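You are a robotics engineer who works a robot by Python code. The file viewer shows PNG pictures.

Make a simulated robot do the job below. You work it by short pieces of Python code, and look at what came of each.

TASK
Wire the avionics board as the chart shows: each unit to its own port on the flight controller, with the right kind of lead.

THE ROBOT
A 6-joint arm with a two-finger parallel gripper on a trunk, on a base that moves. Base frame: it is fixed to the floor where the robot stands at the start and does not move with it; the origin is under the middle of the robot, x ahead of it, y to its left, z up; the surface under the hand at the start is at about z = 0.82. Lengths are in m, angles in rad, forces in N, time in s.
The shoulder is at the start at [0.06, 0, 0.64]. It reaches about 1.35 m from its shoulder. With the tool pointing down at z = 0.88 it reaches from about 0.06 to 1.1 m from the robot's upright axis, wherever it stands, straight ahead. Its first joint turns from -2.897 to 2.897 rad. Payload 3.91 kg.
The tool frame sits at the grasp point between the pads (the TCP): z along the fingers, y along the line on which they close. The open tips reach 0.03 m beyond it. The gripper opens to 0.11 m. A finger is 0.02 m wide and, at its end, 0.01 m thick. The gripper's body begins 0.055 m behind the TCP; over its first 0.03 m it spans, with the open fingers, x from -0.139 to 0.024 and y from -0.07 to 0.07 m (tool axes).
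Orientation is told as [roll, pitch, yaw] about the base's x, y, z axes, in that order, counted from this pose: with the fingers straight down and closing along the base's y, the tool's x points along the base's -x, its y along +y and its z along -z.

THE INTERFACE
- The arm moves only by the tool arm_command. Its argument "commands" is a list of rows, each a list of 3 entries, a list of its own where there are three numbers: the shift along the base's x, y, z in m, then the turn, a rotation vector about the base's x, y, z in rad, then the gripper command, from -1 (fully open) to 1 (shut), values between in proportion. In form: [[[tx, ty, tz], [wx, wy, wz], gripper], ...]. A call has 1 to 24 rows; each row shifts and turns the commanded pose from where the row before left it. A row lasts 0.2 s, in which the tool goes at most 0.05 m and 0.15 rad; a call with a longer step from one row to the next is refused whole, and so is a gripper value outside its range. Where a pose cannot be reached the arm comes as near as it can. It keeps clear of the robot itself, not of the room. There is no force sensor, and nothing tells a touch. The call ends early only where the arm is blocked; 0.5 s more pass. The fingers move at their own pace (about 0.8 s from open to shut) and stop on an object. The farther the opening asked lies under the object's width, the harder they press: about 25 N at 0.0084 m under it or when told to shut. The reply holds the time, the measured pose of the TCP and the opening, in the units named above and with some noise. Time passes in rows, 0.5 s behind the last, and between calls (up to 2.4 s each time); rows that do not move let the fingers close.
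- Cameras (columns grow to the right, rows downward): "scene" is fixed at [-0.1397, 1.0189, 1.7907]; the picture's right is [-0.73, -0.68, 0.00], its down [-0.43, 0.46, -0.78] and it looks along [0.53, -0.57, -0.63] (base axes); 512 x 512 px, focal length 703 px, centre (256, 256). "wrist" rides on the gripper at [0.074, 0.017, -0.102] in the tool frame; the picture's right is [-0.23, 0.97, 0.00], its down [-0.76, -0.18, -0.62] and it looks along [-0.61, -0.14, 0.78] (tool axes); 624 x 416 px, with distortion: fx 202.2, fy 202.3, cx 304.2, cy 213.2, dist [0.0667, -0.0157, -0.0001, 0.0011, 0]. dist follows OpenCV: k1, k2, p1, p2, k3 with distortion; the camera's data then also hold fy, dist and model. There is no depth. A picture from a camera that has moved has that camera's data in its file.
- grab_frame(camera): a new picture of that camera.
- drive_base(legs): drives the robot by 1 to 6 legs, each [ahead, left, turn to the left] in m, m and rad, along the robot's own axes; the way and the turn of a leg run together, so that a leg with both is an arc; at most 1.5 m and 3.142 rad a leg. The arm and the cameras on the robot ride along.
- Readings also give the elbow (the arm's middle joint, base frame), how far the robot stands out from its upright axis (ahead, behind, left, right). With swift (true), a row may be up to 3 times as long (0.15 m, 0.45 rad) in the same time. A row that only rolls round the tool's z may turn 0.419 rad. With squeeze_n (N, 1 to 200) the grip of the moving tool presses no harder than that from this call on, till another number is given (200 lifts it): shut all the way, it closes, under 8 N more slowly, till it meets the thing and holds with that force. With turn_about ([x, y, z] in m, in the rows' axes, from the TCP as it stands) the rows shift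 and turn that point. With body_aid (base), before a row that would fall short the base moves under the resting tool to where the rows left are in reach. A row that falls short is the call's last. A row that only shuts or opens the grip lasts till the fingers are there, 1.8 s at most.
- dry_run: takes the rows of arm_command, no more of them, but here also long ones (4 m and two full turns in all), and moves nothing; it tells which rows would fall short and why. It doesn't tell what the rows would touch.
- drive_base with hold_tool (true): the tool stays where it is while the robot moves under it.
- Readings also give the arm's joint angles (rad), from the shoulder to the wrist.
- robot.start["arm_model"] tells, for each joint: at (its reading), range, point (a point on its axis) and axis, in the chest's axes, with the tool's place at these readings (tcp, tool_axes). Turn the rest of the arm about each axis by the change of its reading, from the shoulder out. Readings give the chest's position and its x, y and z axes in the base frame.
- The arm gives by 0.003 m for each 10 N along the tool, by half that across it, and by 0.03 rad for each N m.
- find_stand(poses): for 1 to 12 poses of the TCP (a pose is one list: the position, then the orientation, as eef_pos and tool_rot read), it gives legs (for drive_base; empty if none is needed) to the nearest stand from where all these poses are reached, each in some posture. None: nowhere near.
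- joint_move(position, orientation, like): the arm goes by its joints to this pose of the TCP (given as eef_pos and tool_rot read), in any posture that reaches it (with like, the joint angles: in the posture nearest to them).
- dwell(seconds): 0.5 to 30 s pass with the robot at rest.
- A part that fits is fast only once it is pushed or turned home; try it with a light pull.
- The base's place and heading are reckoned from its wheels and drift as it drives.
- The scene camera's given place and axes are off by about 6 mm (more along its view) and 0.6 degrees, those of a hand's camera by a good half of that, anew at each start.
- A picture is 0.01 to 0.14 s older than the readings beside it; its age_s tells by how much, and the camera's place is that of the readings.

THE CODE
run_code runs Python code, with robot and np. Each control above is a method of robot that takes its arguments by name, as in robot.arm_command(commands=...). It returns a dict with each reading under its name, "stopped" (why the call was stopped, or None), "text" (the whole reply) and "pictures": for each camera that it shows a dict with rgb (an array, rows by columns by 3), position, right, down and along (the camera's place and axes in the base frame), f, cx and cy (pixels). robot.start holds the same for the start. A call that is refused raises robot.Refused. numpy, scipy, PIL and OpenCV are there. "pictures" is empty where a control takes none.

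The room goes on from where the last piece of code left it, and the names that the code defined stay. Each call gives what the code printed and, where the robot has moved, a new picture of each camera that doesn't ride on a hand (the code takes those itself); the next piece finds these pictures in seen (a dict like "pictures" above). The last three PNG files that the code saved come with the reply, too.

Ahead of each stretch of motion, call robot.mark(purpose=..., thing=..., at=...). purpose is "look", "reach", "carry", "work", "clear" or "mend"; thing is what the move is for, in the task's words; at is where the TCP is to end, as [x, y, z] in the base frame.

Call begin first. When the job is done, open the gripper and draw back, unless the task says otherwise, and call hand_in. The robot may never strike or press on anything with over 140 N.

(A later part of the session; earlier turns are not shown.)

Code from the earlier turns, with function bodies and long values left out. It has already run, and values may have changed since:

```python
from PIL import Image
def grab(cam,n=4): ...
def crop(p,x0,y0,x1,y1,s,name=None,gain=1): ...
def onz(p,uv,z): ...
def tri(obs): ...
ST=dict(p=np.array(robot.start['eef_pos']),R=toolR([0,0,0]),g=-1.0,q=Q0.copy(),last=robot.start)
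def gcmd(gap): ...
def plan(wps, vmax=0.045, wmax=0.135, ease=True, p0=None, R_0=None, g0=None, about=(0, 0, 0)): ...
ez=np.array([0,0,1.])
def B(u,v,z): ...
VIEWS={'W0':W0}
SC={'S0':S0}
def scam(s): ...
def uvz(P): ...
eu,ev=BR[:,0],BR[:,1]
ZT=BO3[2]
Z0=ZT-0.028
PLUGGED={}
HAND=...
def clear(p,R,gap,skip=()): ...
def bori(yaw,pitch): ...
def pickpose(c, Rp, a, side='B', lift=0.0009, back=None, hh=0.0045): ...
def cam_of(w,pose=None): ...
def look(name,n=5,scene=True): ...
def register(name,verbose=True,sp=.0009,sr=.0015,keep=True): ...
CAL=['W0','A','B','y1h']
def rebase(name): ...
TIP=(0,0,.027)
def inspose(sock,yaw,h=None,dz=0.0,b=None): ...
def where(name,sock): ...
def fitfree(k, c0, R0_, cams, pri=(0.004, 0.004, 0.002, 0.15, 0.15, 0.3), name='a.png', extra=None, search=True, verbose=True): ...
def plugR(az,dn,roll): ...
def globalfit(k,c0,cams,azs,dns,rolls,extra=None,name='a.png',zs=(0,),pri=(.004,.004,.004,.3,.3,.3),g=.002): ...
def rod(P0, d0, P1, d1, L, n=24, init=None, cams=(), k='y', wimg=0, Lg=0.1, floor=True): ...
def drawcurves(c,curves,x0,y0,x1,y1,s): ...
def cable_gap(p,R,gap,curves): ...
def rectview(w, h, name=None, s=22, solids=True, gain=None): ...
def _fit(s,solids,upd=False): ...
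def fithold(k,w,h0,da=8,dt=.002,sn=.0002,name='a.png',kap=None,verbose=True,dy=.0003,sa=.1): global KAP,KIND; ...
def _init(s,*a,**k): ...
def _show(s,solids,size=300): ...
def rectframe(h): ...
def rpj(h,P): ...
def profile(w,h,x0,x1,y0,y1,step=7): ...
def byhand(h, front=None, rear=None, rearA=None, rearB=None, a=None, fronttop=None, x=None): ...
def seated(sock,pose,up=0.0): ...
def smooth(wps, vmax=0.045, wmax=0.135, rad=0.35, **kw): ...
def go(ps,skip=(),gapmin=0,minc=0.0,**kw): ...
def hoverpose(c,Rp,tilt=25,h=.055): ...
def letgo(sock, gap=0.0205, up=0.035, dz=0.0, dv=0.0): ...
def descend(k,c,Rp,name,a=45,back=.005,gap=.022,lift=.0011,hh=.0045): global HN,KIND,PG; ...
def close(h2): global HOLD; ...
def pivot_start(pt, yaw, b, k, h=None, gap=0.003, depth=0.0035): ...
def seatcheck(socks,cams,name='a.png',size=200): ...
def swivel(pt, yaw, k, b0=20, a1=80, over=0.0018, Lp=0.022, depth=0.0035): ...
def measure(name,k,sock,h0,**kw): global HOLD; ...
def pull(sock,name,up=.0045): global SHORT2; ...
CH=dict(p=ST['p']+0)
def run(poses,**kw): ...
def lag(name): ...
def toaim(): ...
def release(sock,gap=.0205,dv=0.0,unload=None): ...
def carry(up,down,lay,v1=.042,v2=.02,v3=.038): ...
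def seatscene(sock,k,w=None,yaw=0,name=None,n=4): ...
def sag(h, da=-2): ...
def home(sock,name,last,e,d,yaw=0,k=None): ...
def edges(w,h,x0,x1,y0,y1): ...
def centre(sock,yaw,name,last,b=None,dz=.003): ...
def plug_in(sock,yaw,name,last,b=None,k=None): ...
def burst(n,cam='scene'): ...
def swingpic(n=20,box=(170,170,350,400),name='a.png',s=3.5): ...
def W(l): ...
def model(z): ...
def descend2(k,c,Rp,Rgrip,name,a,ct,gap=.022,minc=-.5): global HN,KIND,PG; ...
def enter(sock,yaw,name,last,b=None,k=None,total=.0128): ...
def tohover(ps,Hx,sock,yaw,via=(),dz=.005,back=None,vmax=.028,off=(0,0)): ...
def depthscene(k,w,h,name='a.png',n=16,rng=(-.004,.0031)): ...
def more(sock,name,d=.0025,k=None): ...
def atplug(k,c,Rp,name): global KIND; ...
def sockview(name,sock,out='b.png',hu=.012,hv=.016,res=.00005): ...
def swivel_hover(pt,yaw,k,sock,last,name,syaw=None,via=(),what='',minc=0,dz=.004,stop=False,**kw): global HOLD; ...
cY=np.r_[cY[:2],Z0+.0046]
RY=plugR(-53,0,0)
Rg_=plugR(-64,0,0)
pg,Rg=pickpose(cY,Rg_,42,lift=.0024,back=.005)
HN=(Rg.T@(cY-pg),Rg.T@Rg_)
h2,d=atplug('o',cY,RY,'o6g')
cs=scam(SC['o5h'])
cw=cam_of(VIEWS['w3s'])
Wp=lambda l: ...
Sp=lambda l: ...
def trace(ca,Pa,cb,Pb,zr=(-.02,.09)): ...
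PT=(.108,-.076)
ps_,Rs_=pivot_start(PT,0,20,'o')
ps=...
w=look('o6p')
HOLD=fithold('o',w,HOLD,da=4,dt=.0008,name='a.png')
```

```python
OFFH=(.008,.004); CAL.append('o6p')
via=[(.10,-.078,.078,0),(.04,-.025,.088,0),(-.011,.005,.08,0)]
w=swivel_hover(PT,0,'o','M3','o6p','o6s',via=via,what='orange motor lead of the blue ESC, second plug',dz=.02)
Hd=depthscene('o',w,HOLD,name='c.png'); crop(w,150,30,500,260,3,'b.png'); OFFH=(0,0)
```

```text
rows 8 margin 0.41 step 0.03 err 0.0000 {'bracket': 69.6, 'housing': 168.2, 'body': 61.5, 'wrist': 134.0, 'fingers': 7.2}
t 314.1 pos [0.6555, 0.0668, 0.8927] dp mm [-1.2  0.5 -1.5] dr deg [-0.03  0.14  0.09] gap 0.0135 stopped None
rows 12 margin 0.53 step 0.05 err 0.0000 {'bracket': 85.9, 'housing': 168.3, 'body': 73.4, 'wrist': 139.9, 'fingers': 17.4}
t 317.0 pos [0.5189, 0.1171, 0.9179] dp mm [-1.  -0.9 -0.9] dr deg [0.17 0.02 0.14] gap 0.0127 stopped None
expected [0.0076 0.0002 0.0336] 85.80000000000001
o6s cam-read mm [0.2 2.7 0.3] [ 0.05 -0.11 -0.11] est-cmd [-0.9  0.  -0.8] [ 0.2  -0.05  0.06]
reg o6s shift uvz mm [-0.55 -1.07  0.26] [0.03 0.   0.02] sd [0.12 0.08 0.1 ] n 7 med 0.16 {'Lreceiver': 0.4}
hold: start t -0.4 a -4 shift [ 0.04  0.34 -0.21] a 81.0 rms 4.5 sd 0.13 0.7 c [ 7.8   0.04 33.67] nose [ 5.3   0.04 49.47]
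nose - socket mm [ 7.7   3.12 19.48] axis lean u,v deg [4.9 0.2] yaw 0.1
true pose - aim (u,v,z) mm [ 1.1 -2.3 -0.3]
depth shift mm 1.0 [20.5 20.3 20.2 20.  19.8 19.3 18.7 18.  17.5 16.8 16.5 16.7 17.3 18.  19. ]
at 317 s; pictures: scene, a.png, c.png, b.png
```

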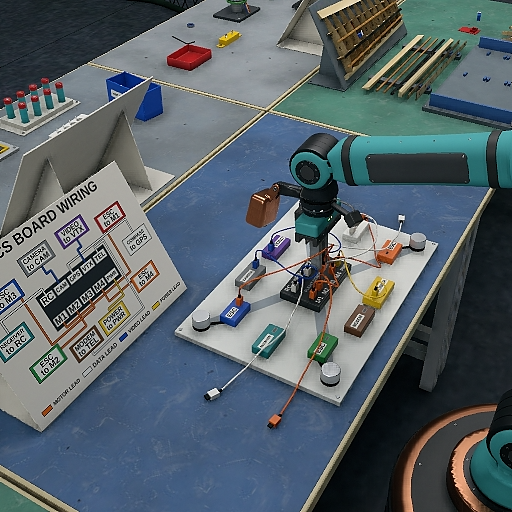

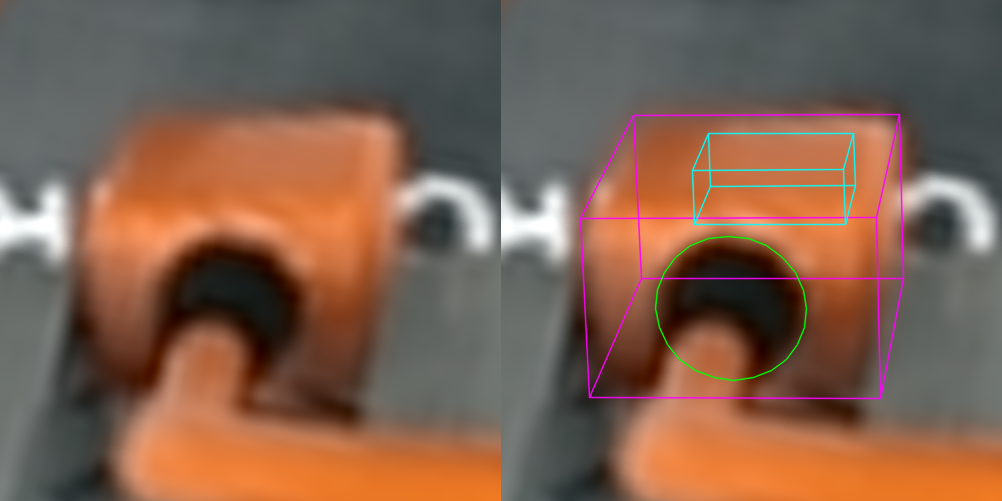

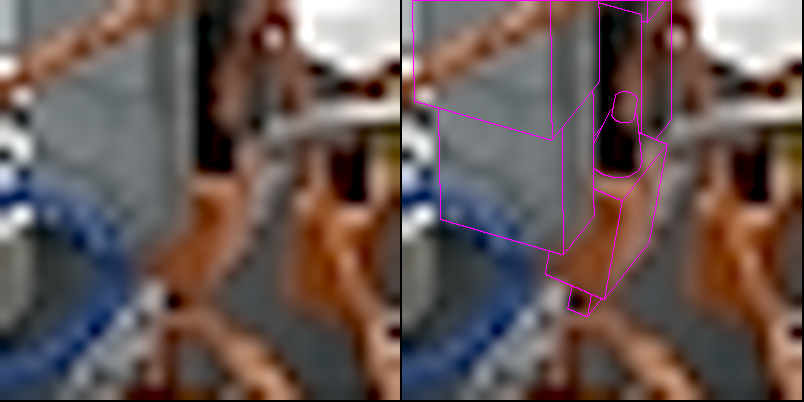

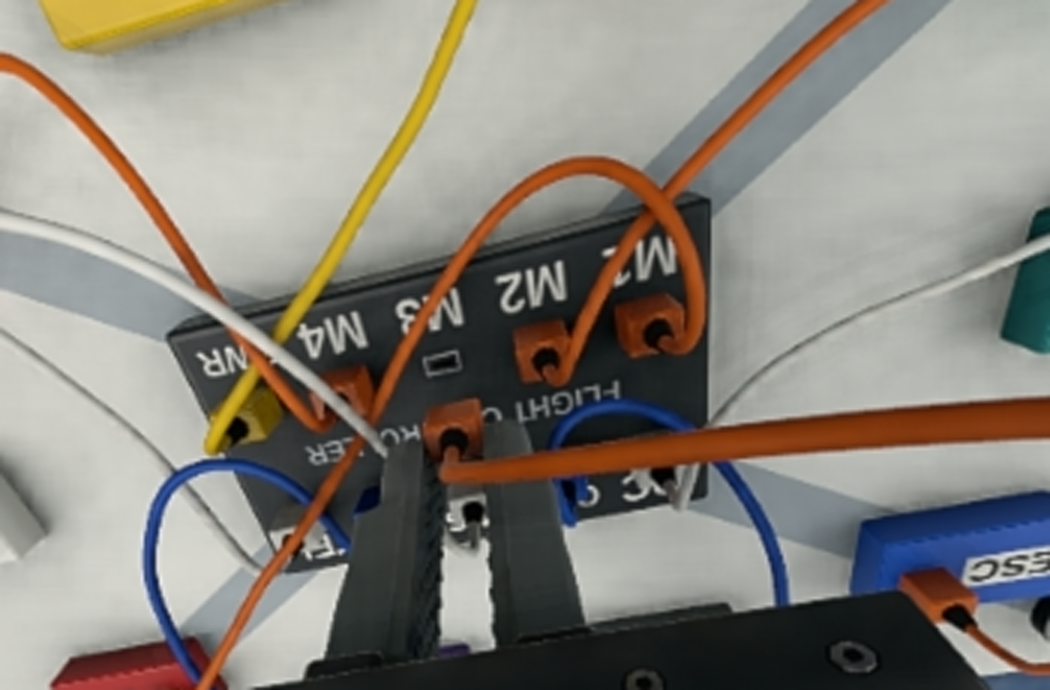

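```python
Hb=byhand(HOLD,front=113,rear=310); HOLD=(Hb[0]+(Hd[0]-HOLD[0])*.6-[0,.0001,0],Hb[1]); where('o6s','M3'); CAL.append('o6s'); sockview('o6s','M3','c.png')
rebase('o6s'); p4,R4=inspose('M3',0,dz=.003); go(plan([(p4+ez*.006+eu*.0005,R4,1.0),(p4,R4,1.0)],vmax=.012,ease=False),gapmin=.013,squeeze_n=200)
w=look('o6ic',n=4,scene=False); register('o6ic'); e=where('o6ic','M3'); lag('o6ic'); rectview(w,HOLD,'a.png'); sockview('o6ic','M3');
```

```text
by hand: a 81.6 c [ 7.83  0.04 33.67] nose [ 5.49  0.04 49.5 ] res [ 0.  0. -0.  0.]
nose - socket mm [ 7.75  2.96 18.91] axis lean u,v deg [4.3 0.2] yaw 0.1
rows 2 margin 0.54 step 0.04 err 0.0000 {'bracket': 59.4, 'housing': 178.0, 'body': 73.1, 'wrist': 157.3, 'fingers': 20.7}
t 317.9 pos [0.513, 0.1146, 0.9015] dp mm [-2.2  1.3 -0.1] dr deg [-0.18 -0.25  0.07] gap 0.0127 stopped None
o6ic cam-read mm [ 1.9  0.8 -0.3] [-0.   -0.1  -0.01] est-cmd [-1.5  1.6 -0.2] [-0.18 -0.32  0.06]
reg o6ic shift uvz mm [ 0.62 -0.81  0.59] [-0.04 -0.   -0.03] sd [0.12 0.09 0.27] n 4 med 0.05 {'LoESC': 0.0, 'TM2': 0.1, 'TM3': 0.0, 'TM4': 0.1}
nose - socket mm [-0.41  0.83  3.35] axis lean u,v deg [ 0.3 -0.3] yaw 0.0
true pose - aim (u,v,z) mm [ 0.5 -1.2  0.1]
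at 318 s; pictures: scene, c.png, a.png, b.png
```

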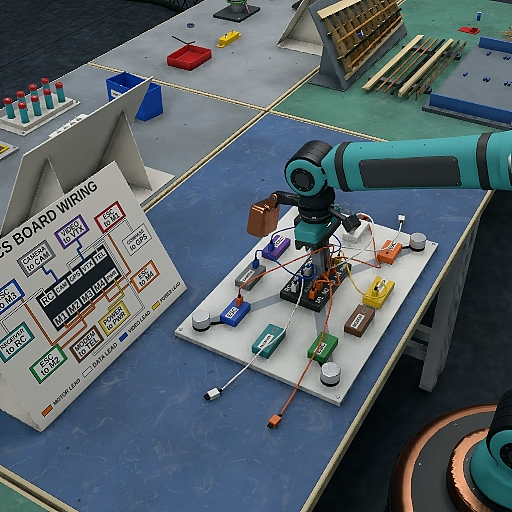

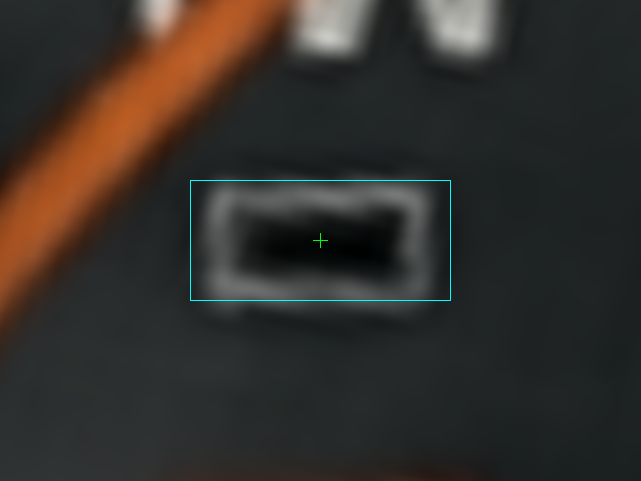

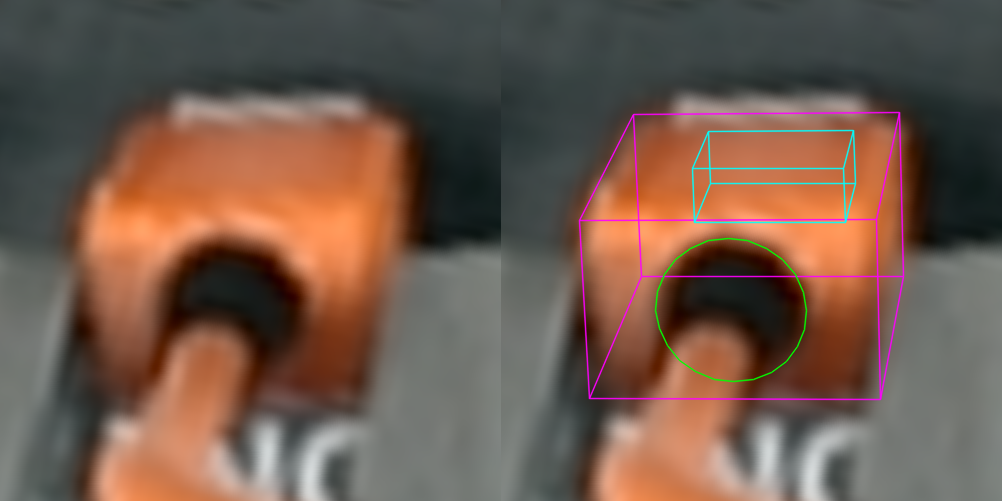

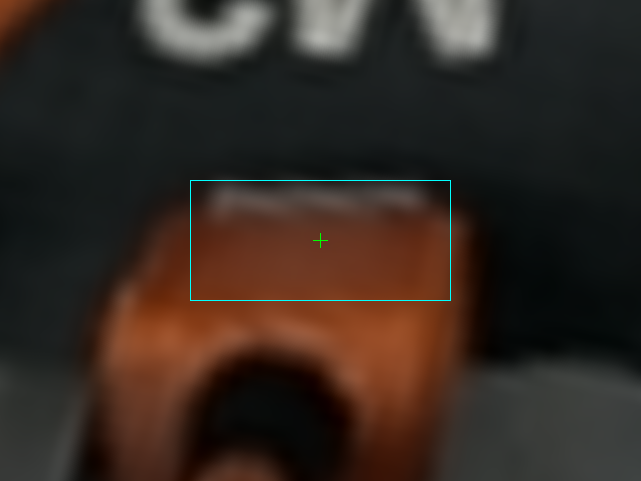

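```python
ok=enter('M3',0,'o6i','o6ic',total=.0135); print(ok)
if ok: rectview(VIEWS['o6iu'],HOLD,'a.png')
```

```text
t 319.0 pos [0.5167, 0.1148, 0.8957] dp mm [1.5 1.5 3.6] dr deg [0.04 0.09 0.14] gap 0.0127 stopped None
o6it cam-read mm [-1.2 -1.3  0.9] [-0.03  0.02  0.03] est-cmd [1.1 1.1 3.9] [0.01 0.11 0.16]
reg o6it shift uvz mm [-0.85 -1.03  0.06] [-0.    0.   -0.12] sd [0.11 0.08 0.25] n 4 med 0.06 {'LoESC': 0.1, 'TM2': 0.0, 'TM3': 0.1, 'TM4': 0.1}
nose - socket mm [ 0.24 -0.21 -2.48] axis lean u,v deg [-0.1  0. ] yaw 0.0
true pose - aim (u,v,z) mm [ 0.9 -1.4  4.1]
plug shift in the fingers px [0.15 0.26 0.96]
t 319.9 pos [0.5156, 0.1136, 0.8905] dp mm [0.4 0.3 5.4] dr deg [0.06 0.27 0.13] gap 0.0127 stopped None
o6iu cam-read mm [0.2 0.  0.5] [ 0.04 -0.04 -0.1 ] est-cmd [0.4 0.4 5.6] [0.08 0.24 0.06]
reg o6iu shift uvz mm [ 0.06 -0.6   0.78] [-0.01 -0.    0.05] sd [0.12 0.09 0.37] n 3 med 0.06 {'TM2': 0.1, 'TM3': 0.0, 'TM4': 0.1}
nose - socket mm [ 0.29 -0.32 -7.05] axis lean u,v deg [-0.2  0.1] yaw 0.1
true pose - aim (u,v,z) mm [ 1.1 -1.6  6.5]
pressing mm 6.4 plug shift px [0.15 0.34 0.95]
M3 scene: above seat -0.5 mm [25. 24. 23. 24. 25. 26. 26. 27.]
True
at 320 s; pictures: scene, a.png
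```

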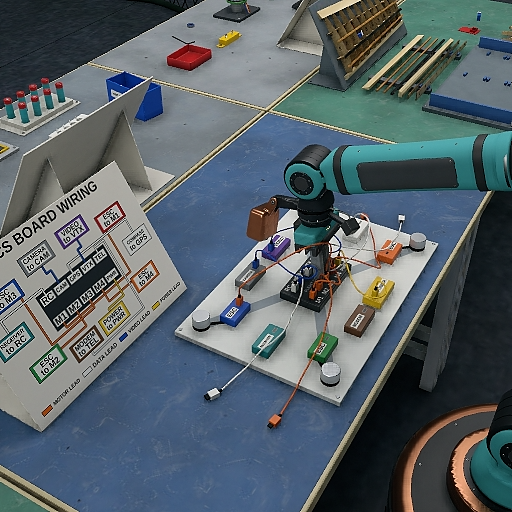

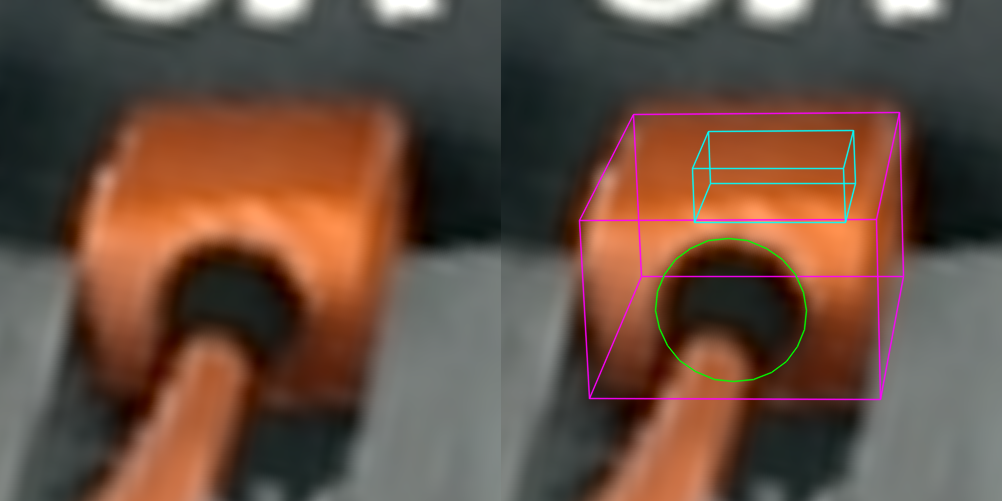

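```python
PLUGGED['M3']='o'
s_,_=grab('scene',8); cs=scam(s_); w=VIEWS['o6iu']; cw=cam_of(w)
crop(cs,220,190,440,350,5.5,'a.png'); crop(w,0,0,624,330,2,'b.png');
c4=cam_of(VIEWS['w4p']); c5=cam_of(VIEWS['o6p']); c6=cam_of(VIEWS['o3s'])
P=onz(cs,np.array([[401.5,218.]]),Z0+.0045)[0]; print(uvz(P))
cT,RT=globalfit('w',P,[cs,c4],np.arange(-90,-30,10),[0,10],[0],name='c.png',pri=(.005,.005,.002,.2,.2,.3))
for a in (48,45,40,35,30):
    pg,Rg=pickpose(cT,RT,a,lift=.002,back=.005); q=uvz(pg+HAND['housing']@Rg.T); print(a,clear(pg,Rg,.022),(q.min(0)-[0,0,ZT]).round(3),(q.max(0)-[0,0,ZT]).round(3))
```

```text
[-0.0665 -0.3194  0.8243]
free w uv [ -65.9 -314.7] above board -7.4 table 4.6 az -69.6 nose down -0.1 roll -0.0 rms 5.0 sd [0.06 0.14 0.21] [0.7 0.4 0.3]
48 {'bracket': 137.3, 'housing': -1.9, 'body': 23.6, 'wrist': 47.3, 'fingers': 2.1} [-0.12  -0.171 -0.002] [-0.09  -0.145  0.026]
45 {'bracket': 136.1, 'housing': 5.8, 'body': 33.2, 'wrist': 52.4, 'fingers': 2.1} [-0.119 -0.174  0.006] [-0.089 -0.147  0.034]
40 {'bracket': 133.3, 'housing': 18.4, 'body': 45.9, 'wrist': 62.8, 'fingers': 2.1} [-0.117 -0.179  0.018] [-0.088 -0.15   0.048]
35 {'bracket': 129.5, 'housing': 30.6, 'body': 51.4, 'wrist': 66.5, 'fingers': 2.1} [-0.114 -0.185  0.031] [-0.086 -0.155  0.061]
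30 {'bracket': 124.7, 'housing': 42.4, 'body': 56.5, 'wrist': 76.1, 'fingers': 2.1} [-0.111 -0.192  0.042] [-0.084 -0.161  0.074]
at 320 s; pictures: a.png, b.png, c.png
```

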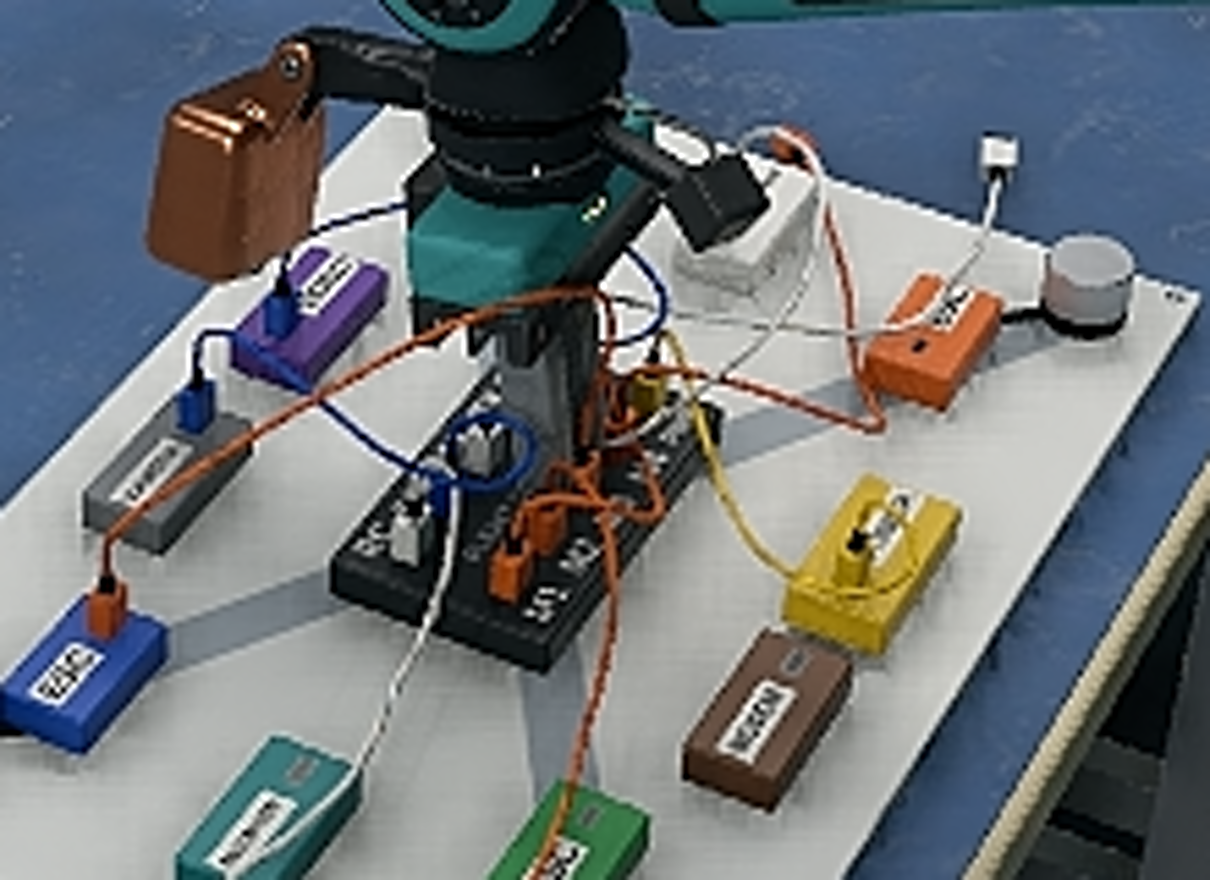

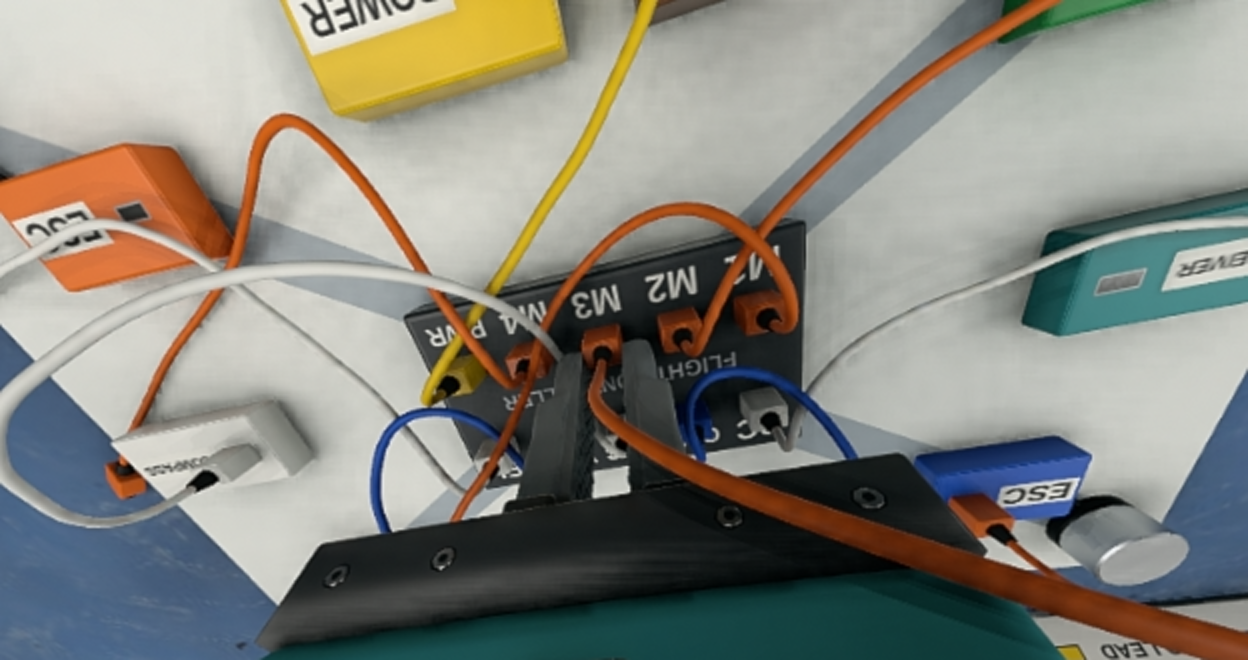

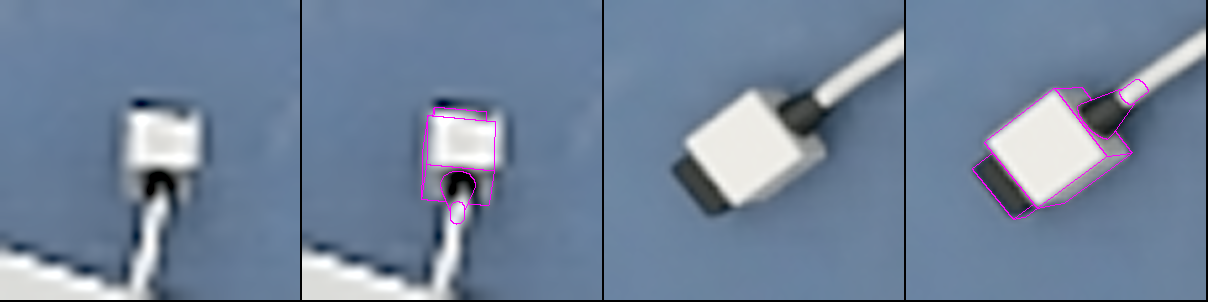

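```python
Wp=lambda l:np.array(l)/2; Sp=lambda l:np.array(l)/5.5+[220,190]
LC=trace(cw,Wp([(120,522),(50,510),(8,460),(15,400),(80,340),(180,290),(300,268),(400,275),(490,300)]),cs,Sp([(715,185),(740,140),(775,130),(810,160),(818,220),(800,290),(760,340),(700,395),(650,425),(610,442)]),(.02,.11)); print(LC)
LT=trace(cw,Wp([(450,485),(390,405),(310,340),(230,280),(160,238),(100,222),(40,250)]),cs,Sp([(560,320),(575,297),(610,297),(700,315),(800,330),(880,327),(930,305),(965,265),(990,220)]),(-.02,.07)); print(LT)
LM=trace(cw,Wp([(480,350),(410,245),(340,150),(290,120),(255,160),(240,240),(190,330),(150,400)]),cs,Sp([(620,400),(630,372),(680,372),(740,385),(820,410),(878,428),(860,370),(845,290),(825,200)]),(-.025,.07)); print(LM)
def dense(L,n=8):
    P=np.array([B(a/1e3,b/1e3,ZT+c/1e3) for a,b,c,_ in L]); t=np.linspace(0,len(P)-1,len(P)*n); return np.stack([np.interp(t,range(len(P)),P[:,i]) for i in range(3)],1)
def cabgap(p,R,P):
    Q=(P-p)@R; o={}
    for n,H in HAND.items():
        lo,hi=H.min(0),H.max(0); d=np.maximum(lo-Q,Q-hi); o[n]=round(float(np.where((d<0).all(1),d.max(1),np.linalg.norm(np.maximum(d,0),axis=1)).min()*1e3))
    return o
for yw in (-69.6,-60):
  for a in (42,38,34,30):
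    pg,Rg=pickpose(cT,plugR(yw,0,0),a,lift=.002,back=.005); print(yw,a,cabgap(pg,Rg,dense(LC)),clear(pg,Rg,.024))
```

```text
[[  -9. -163.   58.    0.]
 [ -23. -162.   67.    0.]
 [ -43. -141.   76.    0.]
 [ -57. -117.   80.    1.]
 [ -65. -102.   73.    1.]
 [ -69.  -80.   67.    1.]
 [ -68.  -57.   61.    0.]
 [ -62.  -41.   51.    1.]
 [ -50.  -26.   38.    1.]]
[[  17.  -71.   30.    0.]
 [ -26.  -67.   43.    1.]
 [ -48.  -90.   31.    0.]
 [ -69. -110.   22.    0.]
 [ -84. -127.   18.    0.]
 [ -92. -143.   16.    1.]
 [ -91. -190.   -1.    1.]]
[[ -37.  -33.   42.    1.]
 [ -68.  -40.   42.    1.]
 [ -90.  -50.   35.    1.]
 [-101.  -67.   21.    0.]
 [ -99.  -95.    4.    0.]
 [ -81. -136.  -21.    0.]
 [ -54. -184.  -22.    1.]
 [ -26. -232.  -24.    2.]]
-69.6 42 {'bracket': 140, 'housing': 55, 'body': 33, 'wrist': 26} {'bracket': 134.6, 'housing': 13.4, 'body': 40.5, 'wrist': 58.5, 'fingers': 2.1}
-69.6 38 {'bracket': 150, 'housing': 52, 'body': 37, 'wrist': 30} {'bracket': 131.9, 'housing': 23.3, 'body': 48.2, 'wrist': 66.7, 'fingers': 2.1}
-69.6 34 {'bracket': 160, 'housing': 51, 'body': 44, 'wrist': 37} {'bracket': 128.6, 'housing': 33.0, 'body': 52.5, 'wrist': 68.5, 'fingers': 2.1}
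-69.6 30 {'bracket': 170, 'housing': 49, 'body': 51, 'wrist': 42} {'bracket': 124.7, 'housing': 42.4, 'body': 56.5, 'wrist': 76.1, 'fingers': 2.1}
-60 42 {'bracket': 136, 'housing': 78, 'body': 44, 'wrist': 52} {'bracket': 134.6, 'housing': 16.9, 'body': 43.6, 'wrist': 51.9, 'fingers': 2.1}
-60 38 {'bracket': 145, 'housing': 75, 'body': 45, 'wrist': 52} {'bracket': 131.9, 'housing': 26.6, 'body': 48.2, 'wrist': 58.2, 'fingers': 2.1}
-60 34 {'bracket': 154, 'housing': 74, 'body': 48, 'wrist': 53} {'bracket': 128.6, 'housing': 36.0, 'body': 52.5, 'wrist': 66.5, 'fingers': 2.1}
-60 30 {'bracket': 162, 'housing': 74, 'body': 53, 'wrist': 56} {'bracket': 124.7, 'housing': 44.4, 'body': 56.5, 'wrist': 74.3, 'fingers': 2.1}
at 320 s; pictures: none, as the robot has not moved
```

```python
ph,Rh=hoverpose(cT,RT,tilt=26,h=.045)
p0,R_0=release('M3',gap=.0192,unload=.0056,dv=0.0)
robot.mark(purpose='reach',thing='white data lead of TEL, second plug for the modem',at=(cT+ez*.025).tolist())
ps=smooth([(p0+ez*.105+eu*.005,bori(0,4),None),(B(-.05,-.2,1.005),bori(-45,-12),gcmd(.023)),(ph,Rh,gcmd(.023))],about=TIP,wmax=.145)
print([min(cabgap(p,R,dense(LC)).values()) for p,R,g in ps])
go(ps,skip=('M3',))
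w=look('w5h'); register('w5h'); lag('w5h')
cT,RT=fitfree('w',cT,RT,[cam_of(w),cs],pri=(.005,.005,.001,.005,.005,.2),name='a.png')
s_,_=grab('scene',6); cs=scam(s_); seatcheck(['M3'],[cs],name=None); crop(cs,220,200,420,360,6,'c.png');
```

```text
t 321.0 pos [0.5149, 0.1146, 0.9034] dp mm [ 0.5  0.3 -0.1] dr deg [0.06 0.27 0.13] gap 0.0188 stopped None
[78, 110, 137, 135, 133, 131, 128, 123, 112, 93, 72, 57, 53]
rows 13 margin 0.40 step 0.14 err 0.0000 {'bracket': 68.9, 'housing': 95.6, 'body': 81.6, 'wrist': 133.0, 'fingers': 25.1}
t 324.5 pos [0.5228, -0.1971, 0.8947] dp mm [ 1.6  1.9 -2.6] dr deg [ 0.22  0.27 -0.14] gap 0.0229 stopped None
w5h cam-read mm [0.3 0.1 0.4] [-0.02 -0.02  0.03] est-cmd [ 1.7  1.9 -2.4] [ 0.21  0.25 -0.11]
no features
true pose - aim (u,v,z) mm [ 2.1  1.5 -2.4]
free w uv [ -65.7 -315. ] above board -7.2 table 4.8 az -69.8 nose down -0.1 roll -0.3 rms 5.2 sd [0.06 0.21 0.21] [0.3 0.2 0.3]
M3 above seat mm -0.63 rms 12.8;
at 325 s; pictures: scene, a.png, c.png
```

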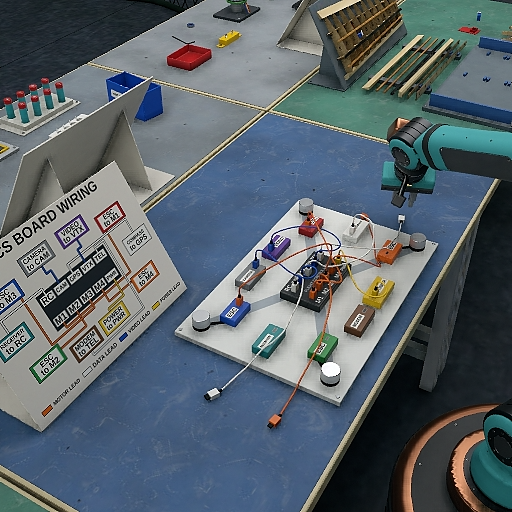

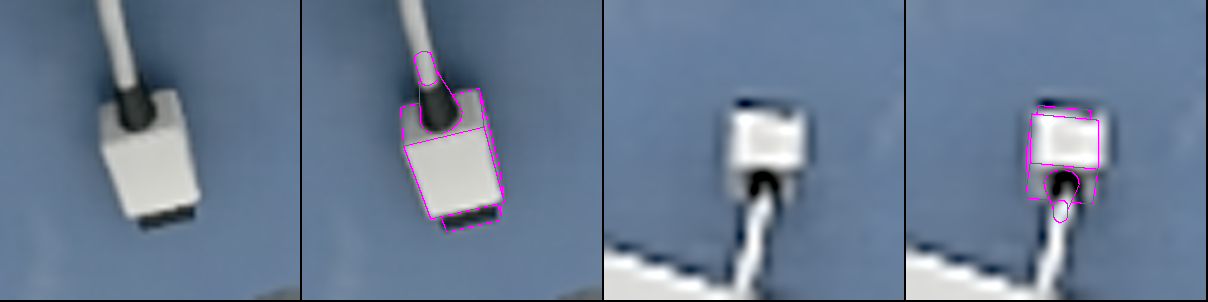

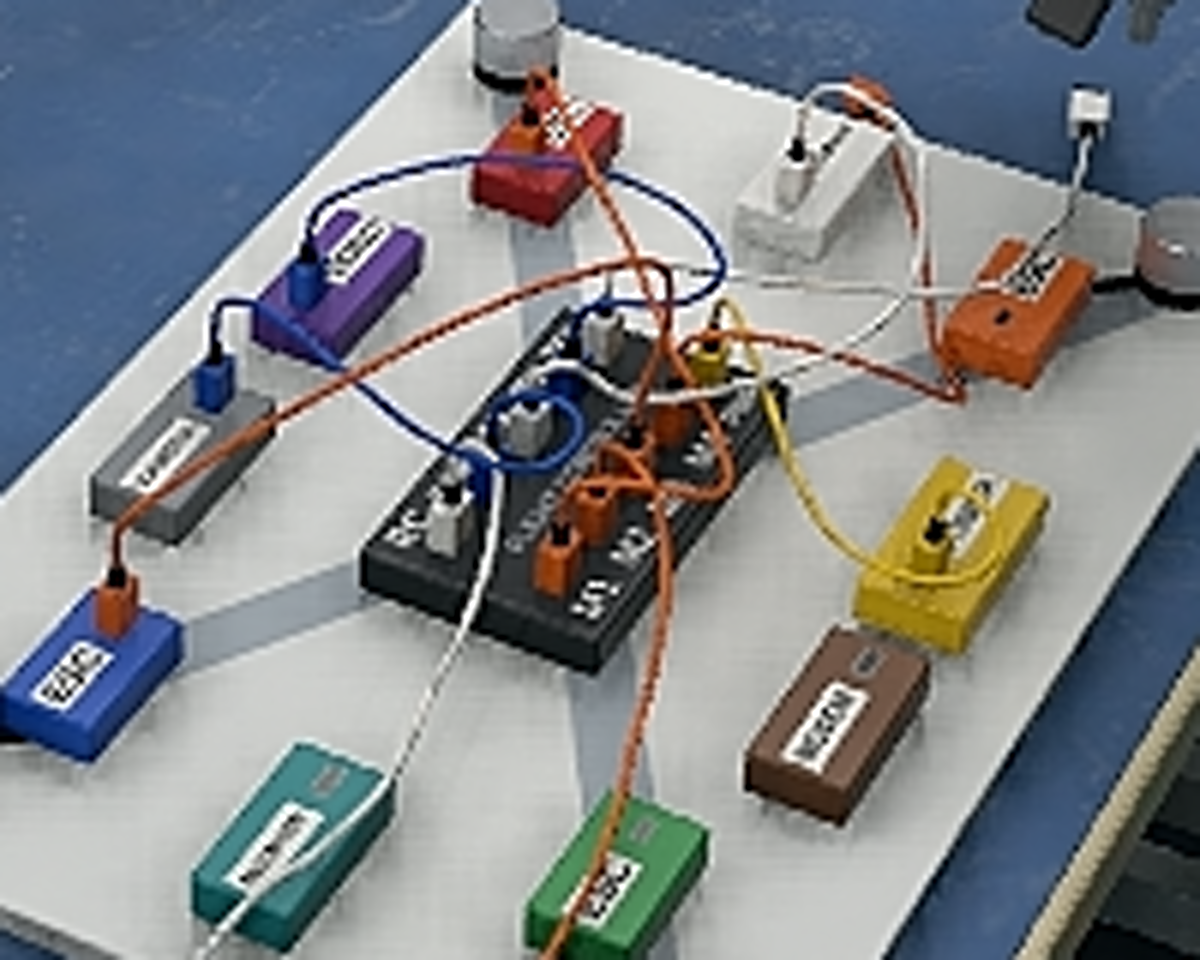

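```python
cT=np.r_[cT[:2],Z0+.0046]
rebase('w5h'); ST['p']=ST['p']*.7+CH['p']*.3; h2=descend('w',cT,RT,'w5g',a=38,back=.005,lift=.0022); lag('w5g'); Image.open('a.png').resize((668,334)).save('b.png')
d=HN[1].T@(h2[0]-HN[0]); assert np.abs(d).max()<.0028
close(h2); w=look('w5c',n=3,scene=False); print(w['gap']); HOLD=fithold('w',w,HOLD,da=0,dt=.0012,name='a.png',sn=.0001); toaim()
cw=cam_of(VIEWS['o6iu']); Wp=lambda l:np.array(l)/2; Sp=lambda l:np.array(l)/6+[220,200]
L3=trace(cw,Wp([(597,400),(640,450),(720,490),(850,540),(1000,585),(1200,630)]),cs,Sp([(637,420),(660,340),(668,280),(645,262),(580,275),(480,315),(380,365),(270,425),(170,480),(120,525),(116,570)]),(.02,.16)); print(L3)
crop(VIEWS['y1u'],100,0,624,330,2,'c.png');
```

```text
rows 4 margin 0.26 step 0.13 err 0.0000 {'bracket': 132.1, 'housing': 23.5, 'body': 48.4, 'wrist': 66.9, 'fingers': 2.3}
t 325.7 pos [0.5183, -0.1955, 0.8538] dp mm [ 0.5 -2.   2.2] dr deg [ 0.23 -0.12  0.17] gap 0.0229 stopped None
w5g cam-read mm [-0.3  2.  -0.1] [ 0.09 -0.01 -0.13] est-cmd [ 0.4 -1.3  2.1] [ 0.29 -0.13  0.08]
plug off its planned place (along, across, up) mm [-0.88 -0.4  -0.64]
true pose - aim (u,v,z) mm [ 1.5 -0.3  0.4]
t 326.4 pos [0.517, -0.195, 0.8517] dp mm [-0.4 -1.3  1.5] dr deg [-0.21 -0.51  0.07] gap 0.0129 stopped None
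w5c cam-read mm [-0.5  0.6  1. ] [ 0.05 -0.07  0.03] est-cmd [-0.6 -1.1  1.9] [-0.17 -0.56  0.1 ]
0.0129
hold: start t -0.4 a 0 shift [ 0.03  0.25 -0.32] a 38.1 rms 5.6 sd 0.11 0.6 c [ 4.92 -0.05 30.88] nose [-7.67 -0.05 40.76]
[[-29.   3.  74.   0.]
 [-31.  12. 101.   0.]
 [-29.  23. 112.   0.]
 [-21.  39. 116.   0.]
 [ 51. 100.  75.   0.]
 [  1.  83. 119.   1.]]
at 326 s; pictures: scene, b.png, a.png, c.png
```

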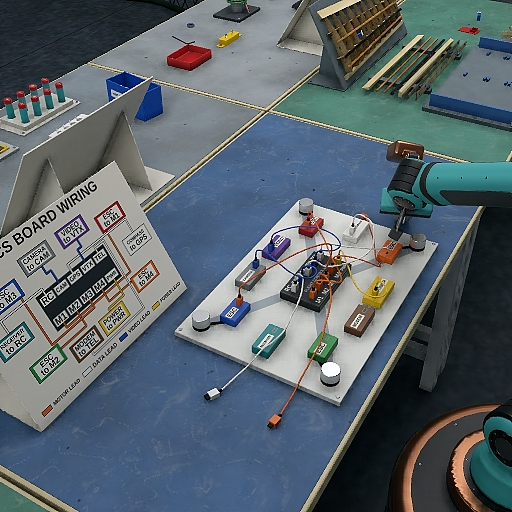

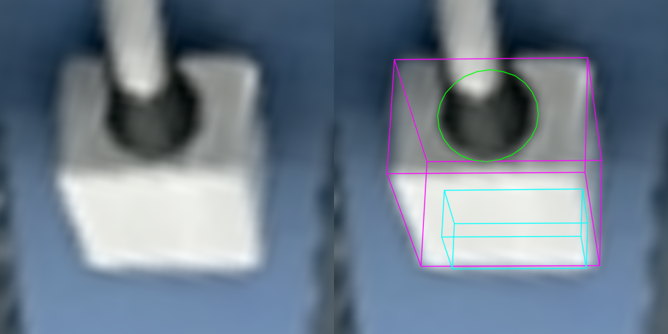

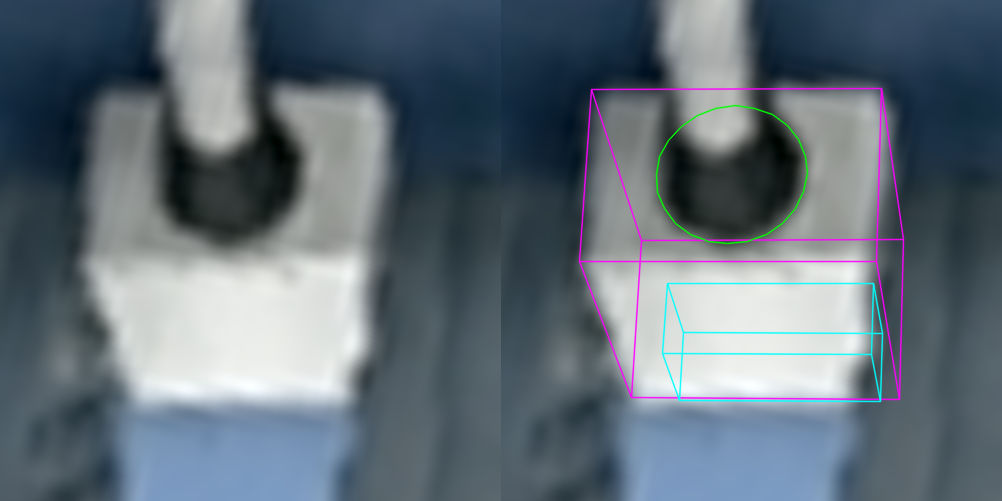

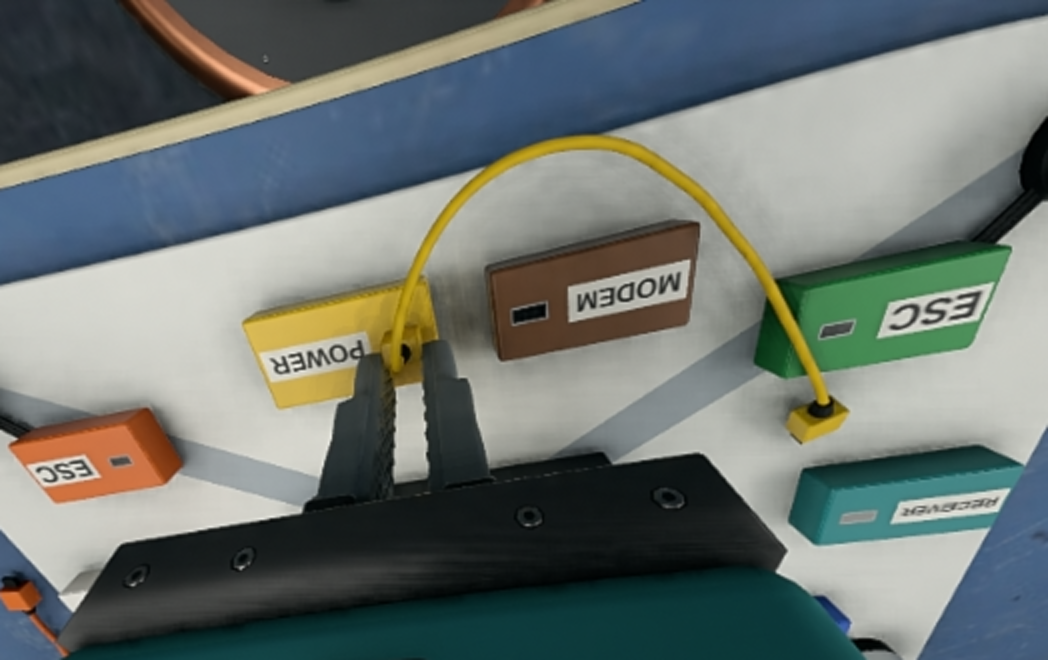

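```python
PT=(-.144,-.050); ps_,Rs_=pivot_start(PT,0,12,'w')
ps=carry([(-.07,-.305,.88,-66,-28),(-.135,-.19,.945,-32,-8),(ps_+ez*.045-ev*.012-eu*.003,bori(-3,9)),(ps_+ez*.016,Rs_)],[],[],v1=.038)
print([min(cabgap(p,R,np.r_[dense(LC),dense(L3[[0,1,2,3,5]])]).values()) for p,R,g in ps])
robot.mark(purpose='carry',thing='white data lead of TEL, second plug to the modem',at=(ps_+ez*.016).tolist())
go(ps,gapmin=.014); w=look('w5p'); M=register('w5p'); lag('w5p')
HOLD=fithold('w',w,HOLD,da=4,dt=.0008,name='a.png'); crop(w,50,0,624,330,2,'b.png'); crop(SC['w5p'],260,200,440,360,6,'c.png');
```

```text
[43, 60, 64, 68, 78, 91, 98, 97, 79, 62, 45, 19, 2]
rows 13 margin 0.29 step 0.24 err 0.0000 {'bracket': 48.5, 'housing': 32.1, 'body': 55.6, 'wrist': 68.9, 'fingers': 8.4}
t 329.5 pos [0.3901, 0.0354, 0.9028] dp mm [ 0.8  1.3 -0.4] dr deg [0.28 0.04 0.09] gap 0.0129 stopped None
w5p cam-read mm [-1.   0.7  0.5] [ 0.1  -0.08  0.01] est-cmd [ 0.5  1.5 -0.2] [ 0.35 -0.02  0.1 ]
reg w5p shift uvz mm [ 0.28 -1.02  0.24] [-0.07 -0.02 -0.  ] sd [0.11 0.13 0.11] n 5 med 0.07 {'LoESC': 0.1, 'Lmodem': 0.1, 'gESC': 0.0, 'oESC': 0.1, 'modem': 0.1}
true pose - aim (u,v,z) mm [1.1 0.3 0. ]
hold: start t 0.0 a 0 shift [ 0.03  0.28 -0.03] a 38.4 rms 4.9 sd 0.11 0.5 c [ 4.91 -0.02 30.93] nose [-7.62 -0.02 40.87]
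at 330 s; pictures: scene, a.png, b.png, c.png
```

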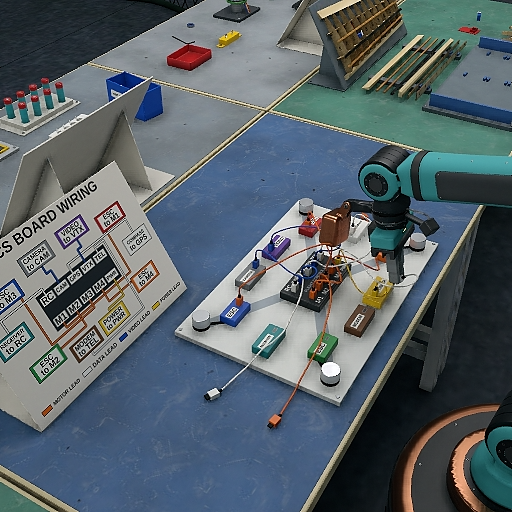

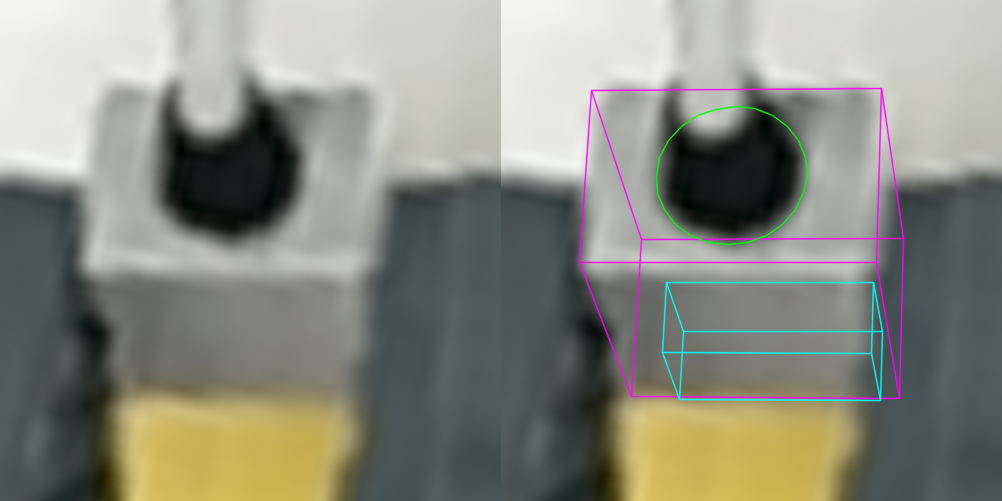

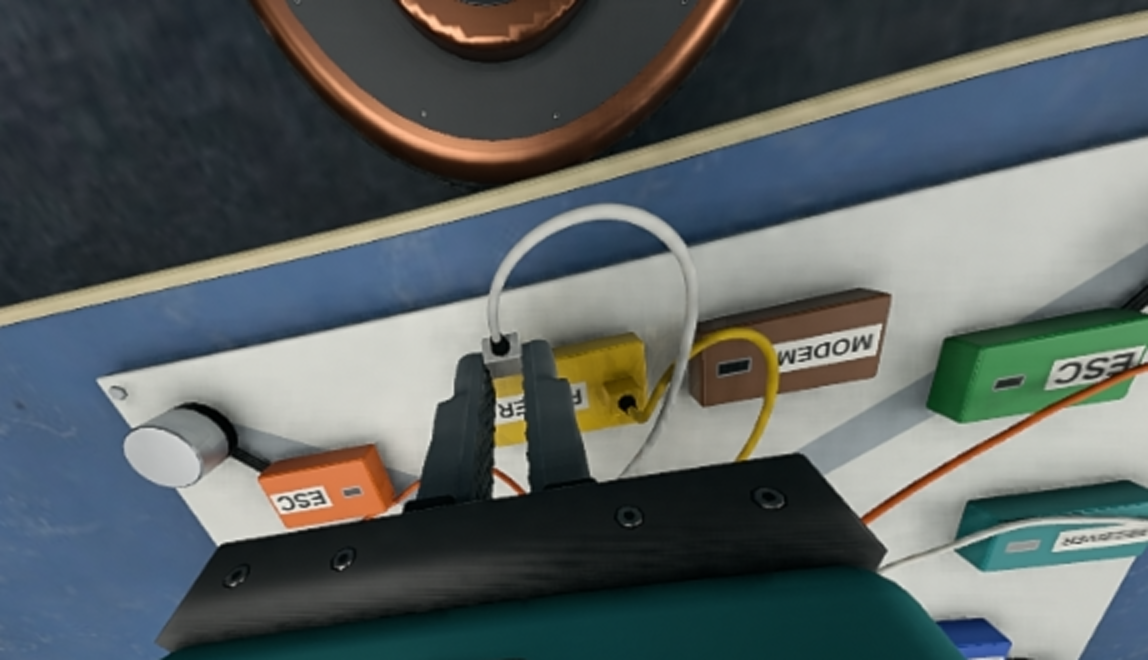

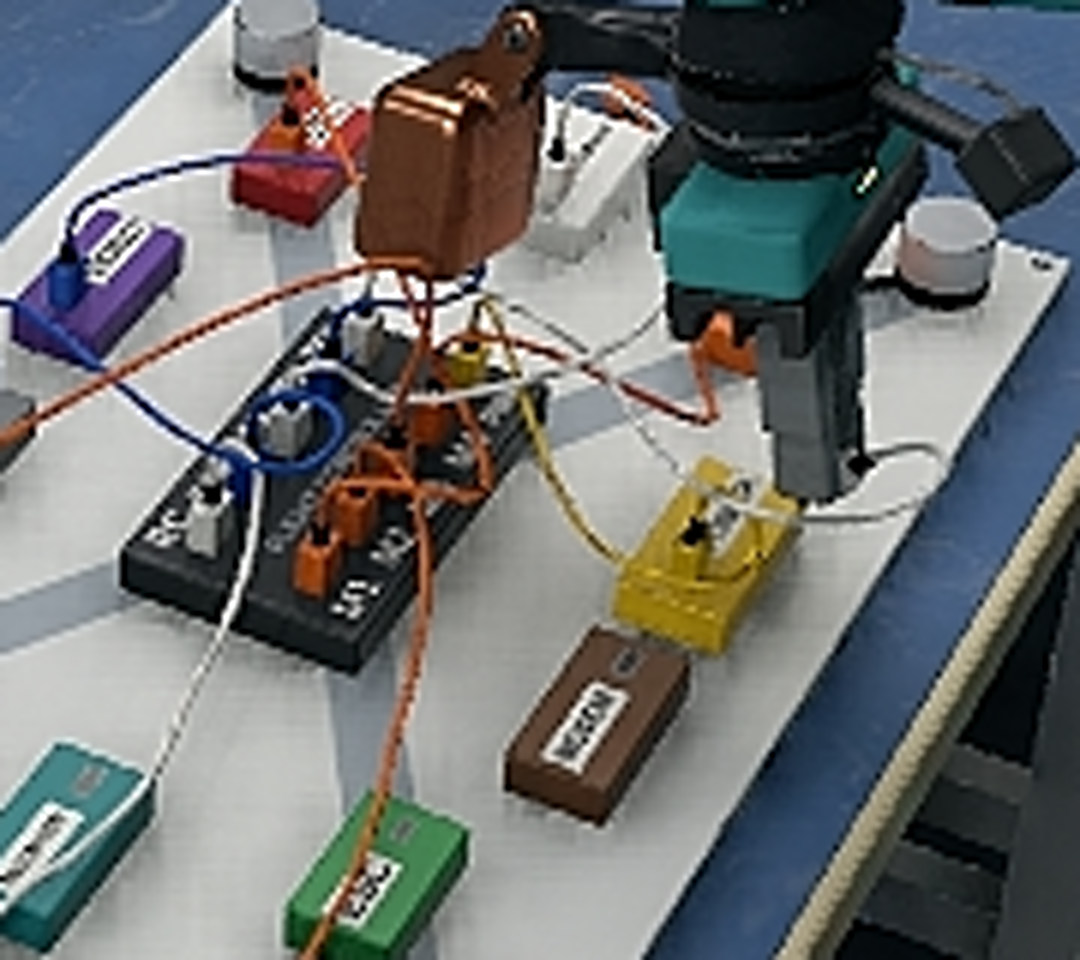

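```python
cw=cam_of(w); cs=scam(SC['w5p']); Wp=lambda l:np.array(l)/2+[50,0]; Sp=lambda l:np.array(l)/6+[260,200]
Ly=Sp([(692,525),(703,500),(735,497),(760,535),(748,572),(700,588),(650,575),(600,545),(550,460)])
print(trace(cw,Wp([(645,412),(665,378),(690,352)]),cs,Ly[:5],(.03,.09))); print(trace(cw,Wp([(730,333),(762,343),(773,385),(762,430),(742,458)]),cs,Ly[3:],(.02,.09)))
print(trace(cw,Wp([(500,280),(540,230),(610,210),(675,240),(692,310),(680,390),(625,473)]),cs,Sp([(875,458),(915,446),(943,465),(925,500),(860,520),(780,515),(710,490),(650,435),(590,360),(510,305)]),(.0,.09)))
```

```text
[[-130.   -2.   36.    0.]
 [-145.    3.   43.    0.]
 [-152.   11.   44.    0.]]
[[-156.   22.   45.    0.]
 [-148.   35.   37.    0.]
 [-132.   40.   37.    0.]
 [-115.   37.   37.    0.]
 [-104.   31.   38.    0.]]
[[-185.  -45.   26.    0.]
 [-198.  -30.   59.    0.]
 [-198.  -12.   58.    0.]
 [-188.    3.   59.    0.]
 [-168.    8.   54.    0.]
 [-142.    6.   49.    0.]
 [-110.  -13.   43.    1.]]
at 330 s; pictures: none, as the robot has not moved
```

```python
OFFH=(0,.023); CAL.append('w5p')
via=[(-.148,-.048,.058,0),(-.135,.02,.066,0),(-.125,.068,.055,0)]
w=swivel_hover(PT,0,'w','modem','w5p','w5s',via=via,what='white data lead of TEL, second plug',dz=.009,b0=12); OFFH=(0,0)
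Hd=depthscene('w',w,HOLD,name=None); crop(w,150,60,500,290,3,'b.png'); crop(SC['w5s'],260,200,440,360,5,'c.png');
```

```text
rows 8 margin 0.33 step 0.02 err 0.0000 {'bracket': 32.6, 'housing': 179.8, 'body': 70.4, 'wrist': 124.8, 'fingers': 6.1}
t 331.6 pos [0.4061, 0.0373, 0.8913] dp mm [-0.3 -0.6 -2.2] dr deg [-0.1   0.18  0.04] gap 0.0136 stopped None
rows 10 margin 0.37 step 0.07 err 0.0000 {'bracket': 45.1, 'housing': 188.1, 'body': 83.3, 'wrist': 139.2, 'fingers': 16.7}
t 334.1 pos [0.3968, 0.1551, 0.9056] dp mm [-1.3  0.2 -1.7] dr deg [-0.04  0.44  0.03] gap 0.0132 stopped None
expected [ 0.0097 -0.      0.0332] 85.8
w5s cam-read mm [2.8 0.8 1.1] [ 0.   -0.19  0.02] est-cmd [-0.3  0.5 -1.3] [-0.04  0.31  0.04]
reg w5s shift uvz mm [ 0.21 -1.02  0.73] [ 0.08 -0.04  0.  ] sd [0.1  0.13 0.13] n 6 med 0.04 {}
hold: start t -0.4 a 2 shift [ 0.01 -0.13 -0.16] a 86.5 rms 5.1 sd 0.19 1.0 c [ 9.84 -0.43 33.27] nose [ 8.87 -0.43 49.24]
nose - socket mm [-0.69 22.19  8.47] axis lean u,v deg [-1.   0.1] yaw 0.0
true pose - aim (u,v,z) mm [ 1.1 -0.1 -0.6]
depth shift mm -3.0 [30.8 29.6 29.1 29.1 30.1 32.4 34.4 37.  38.8 40.9 41.9 42.6 42.8 42.5 42. ]
at 334 s; pictures: scene, a.png, b.png, c.png
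```

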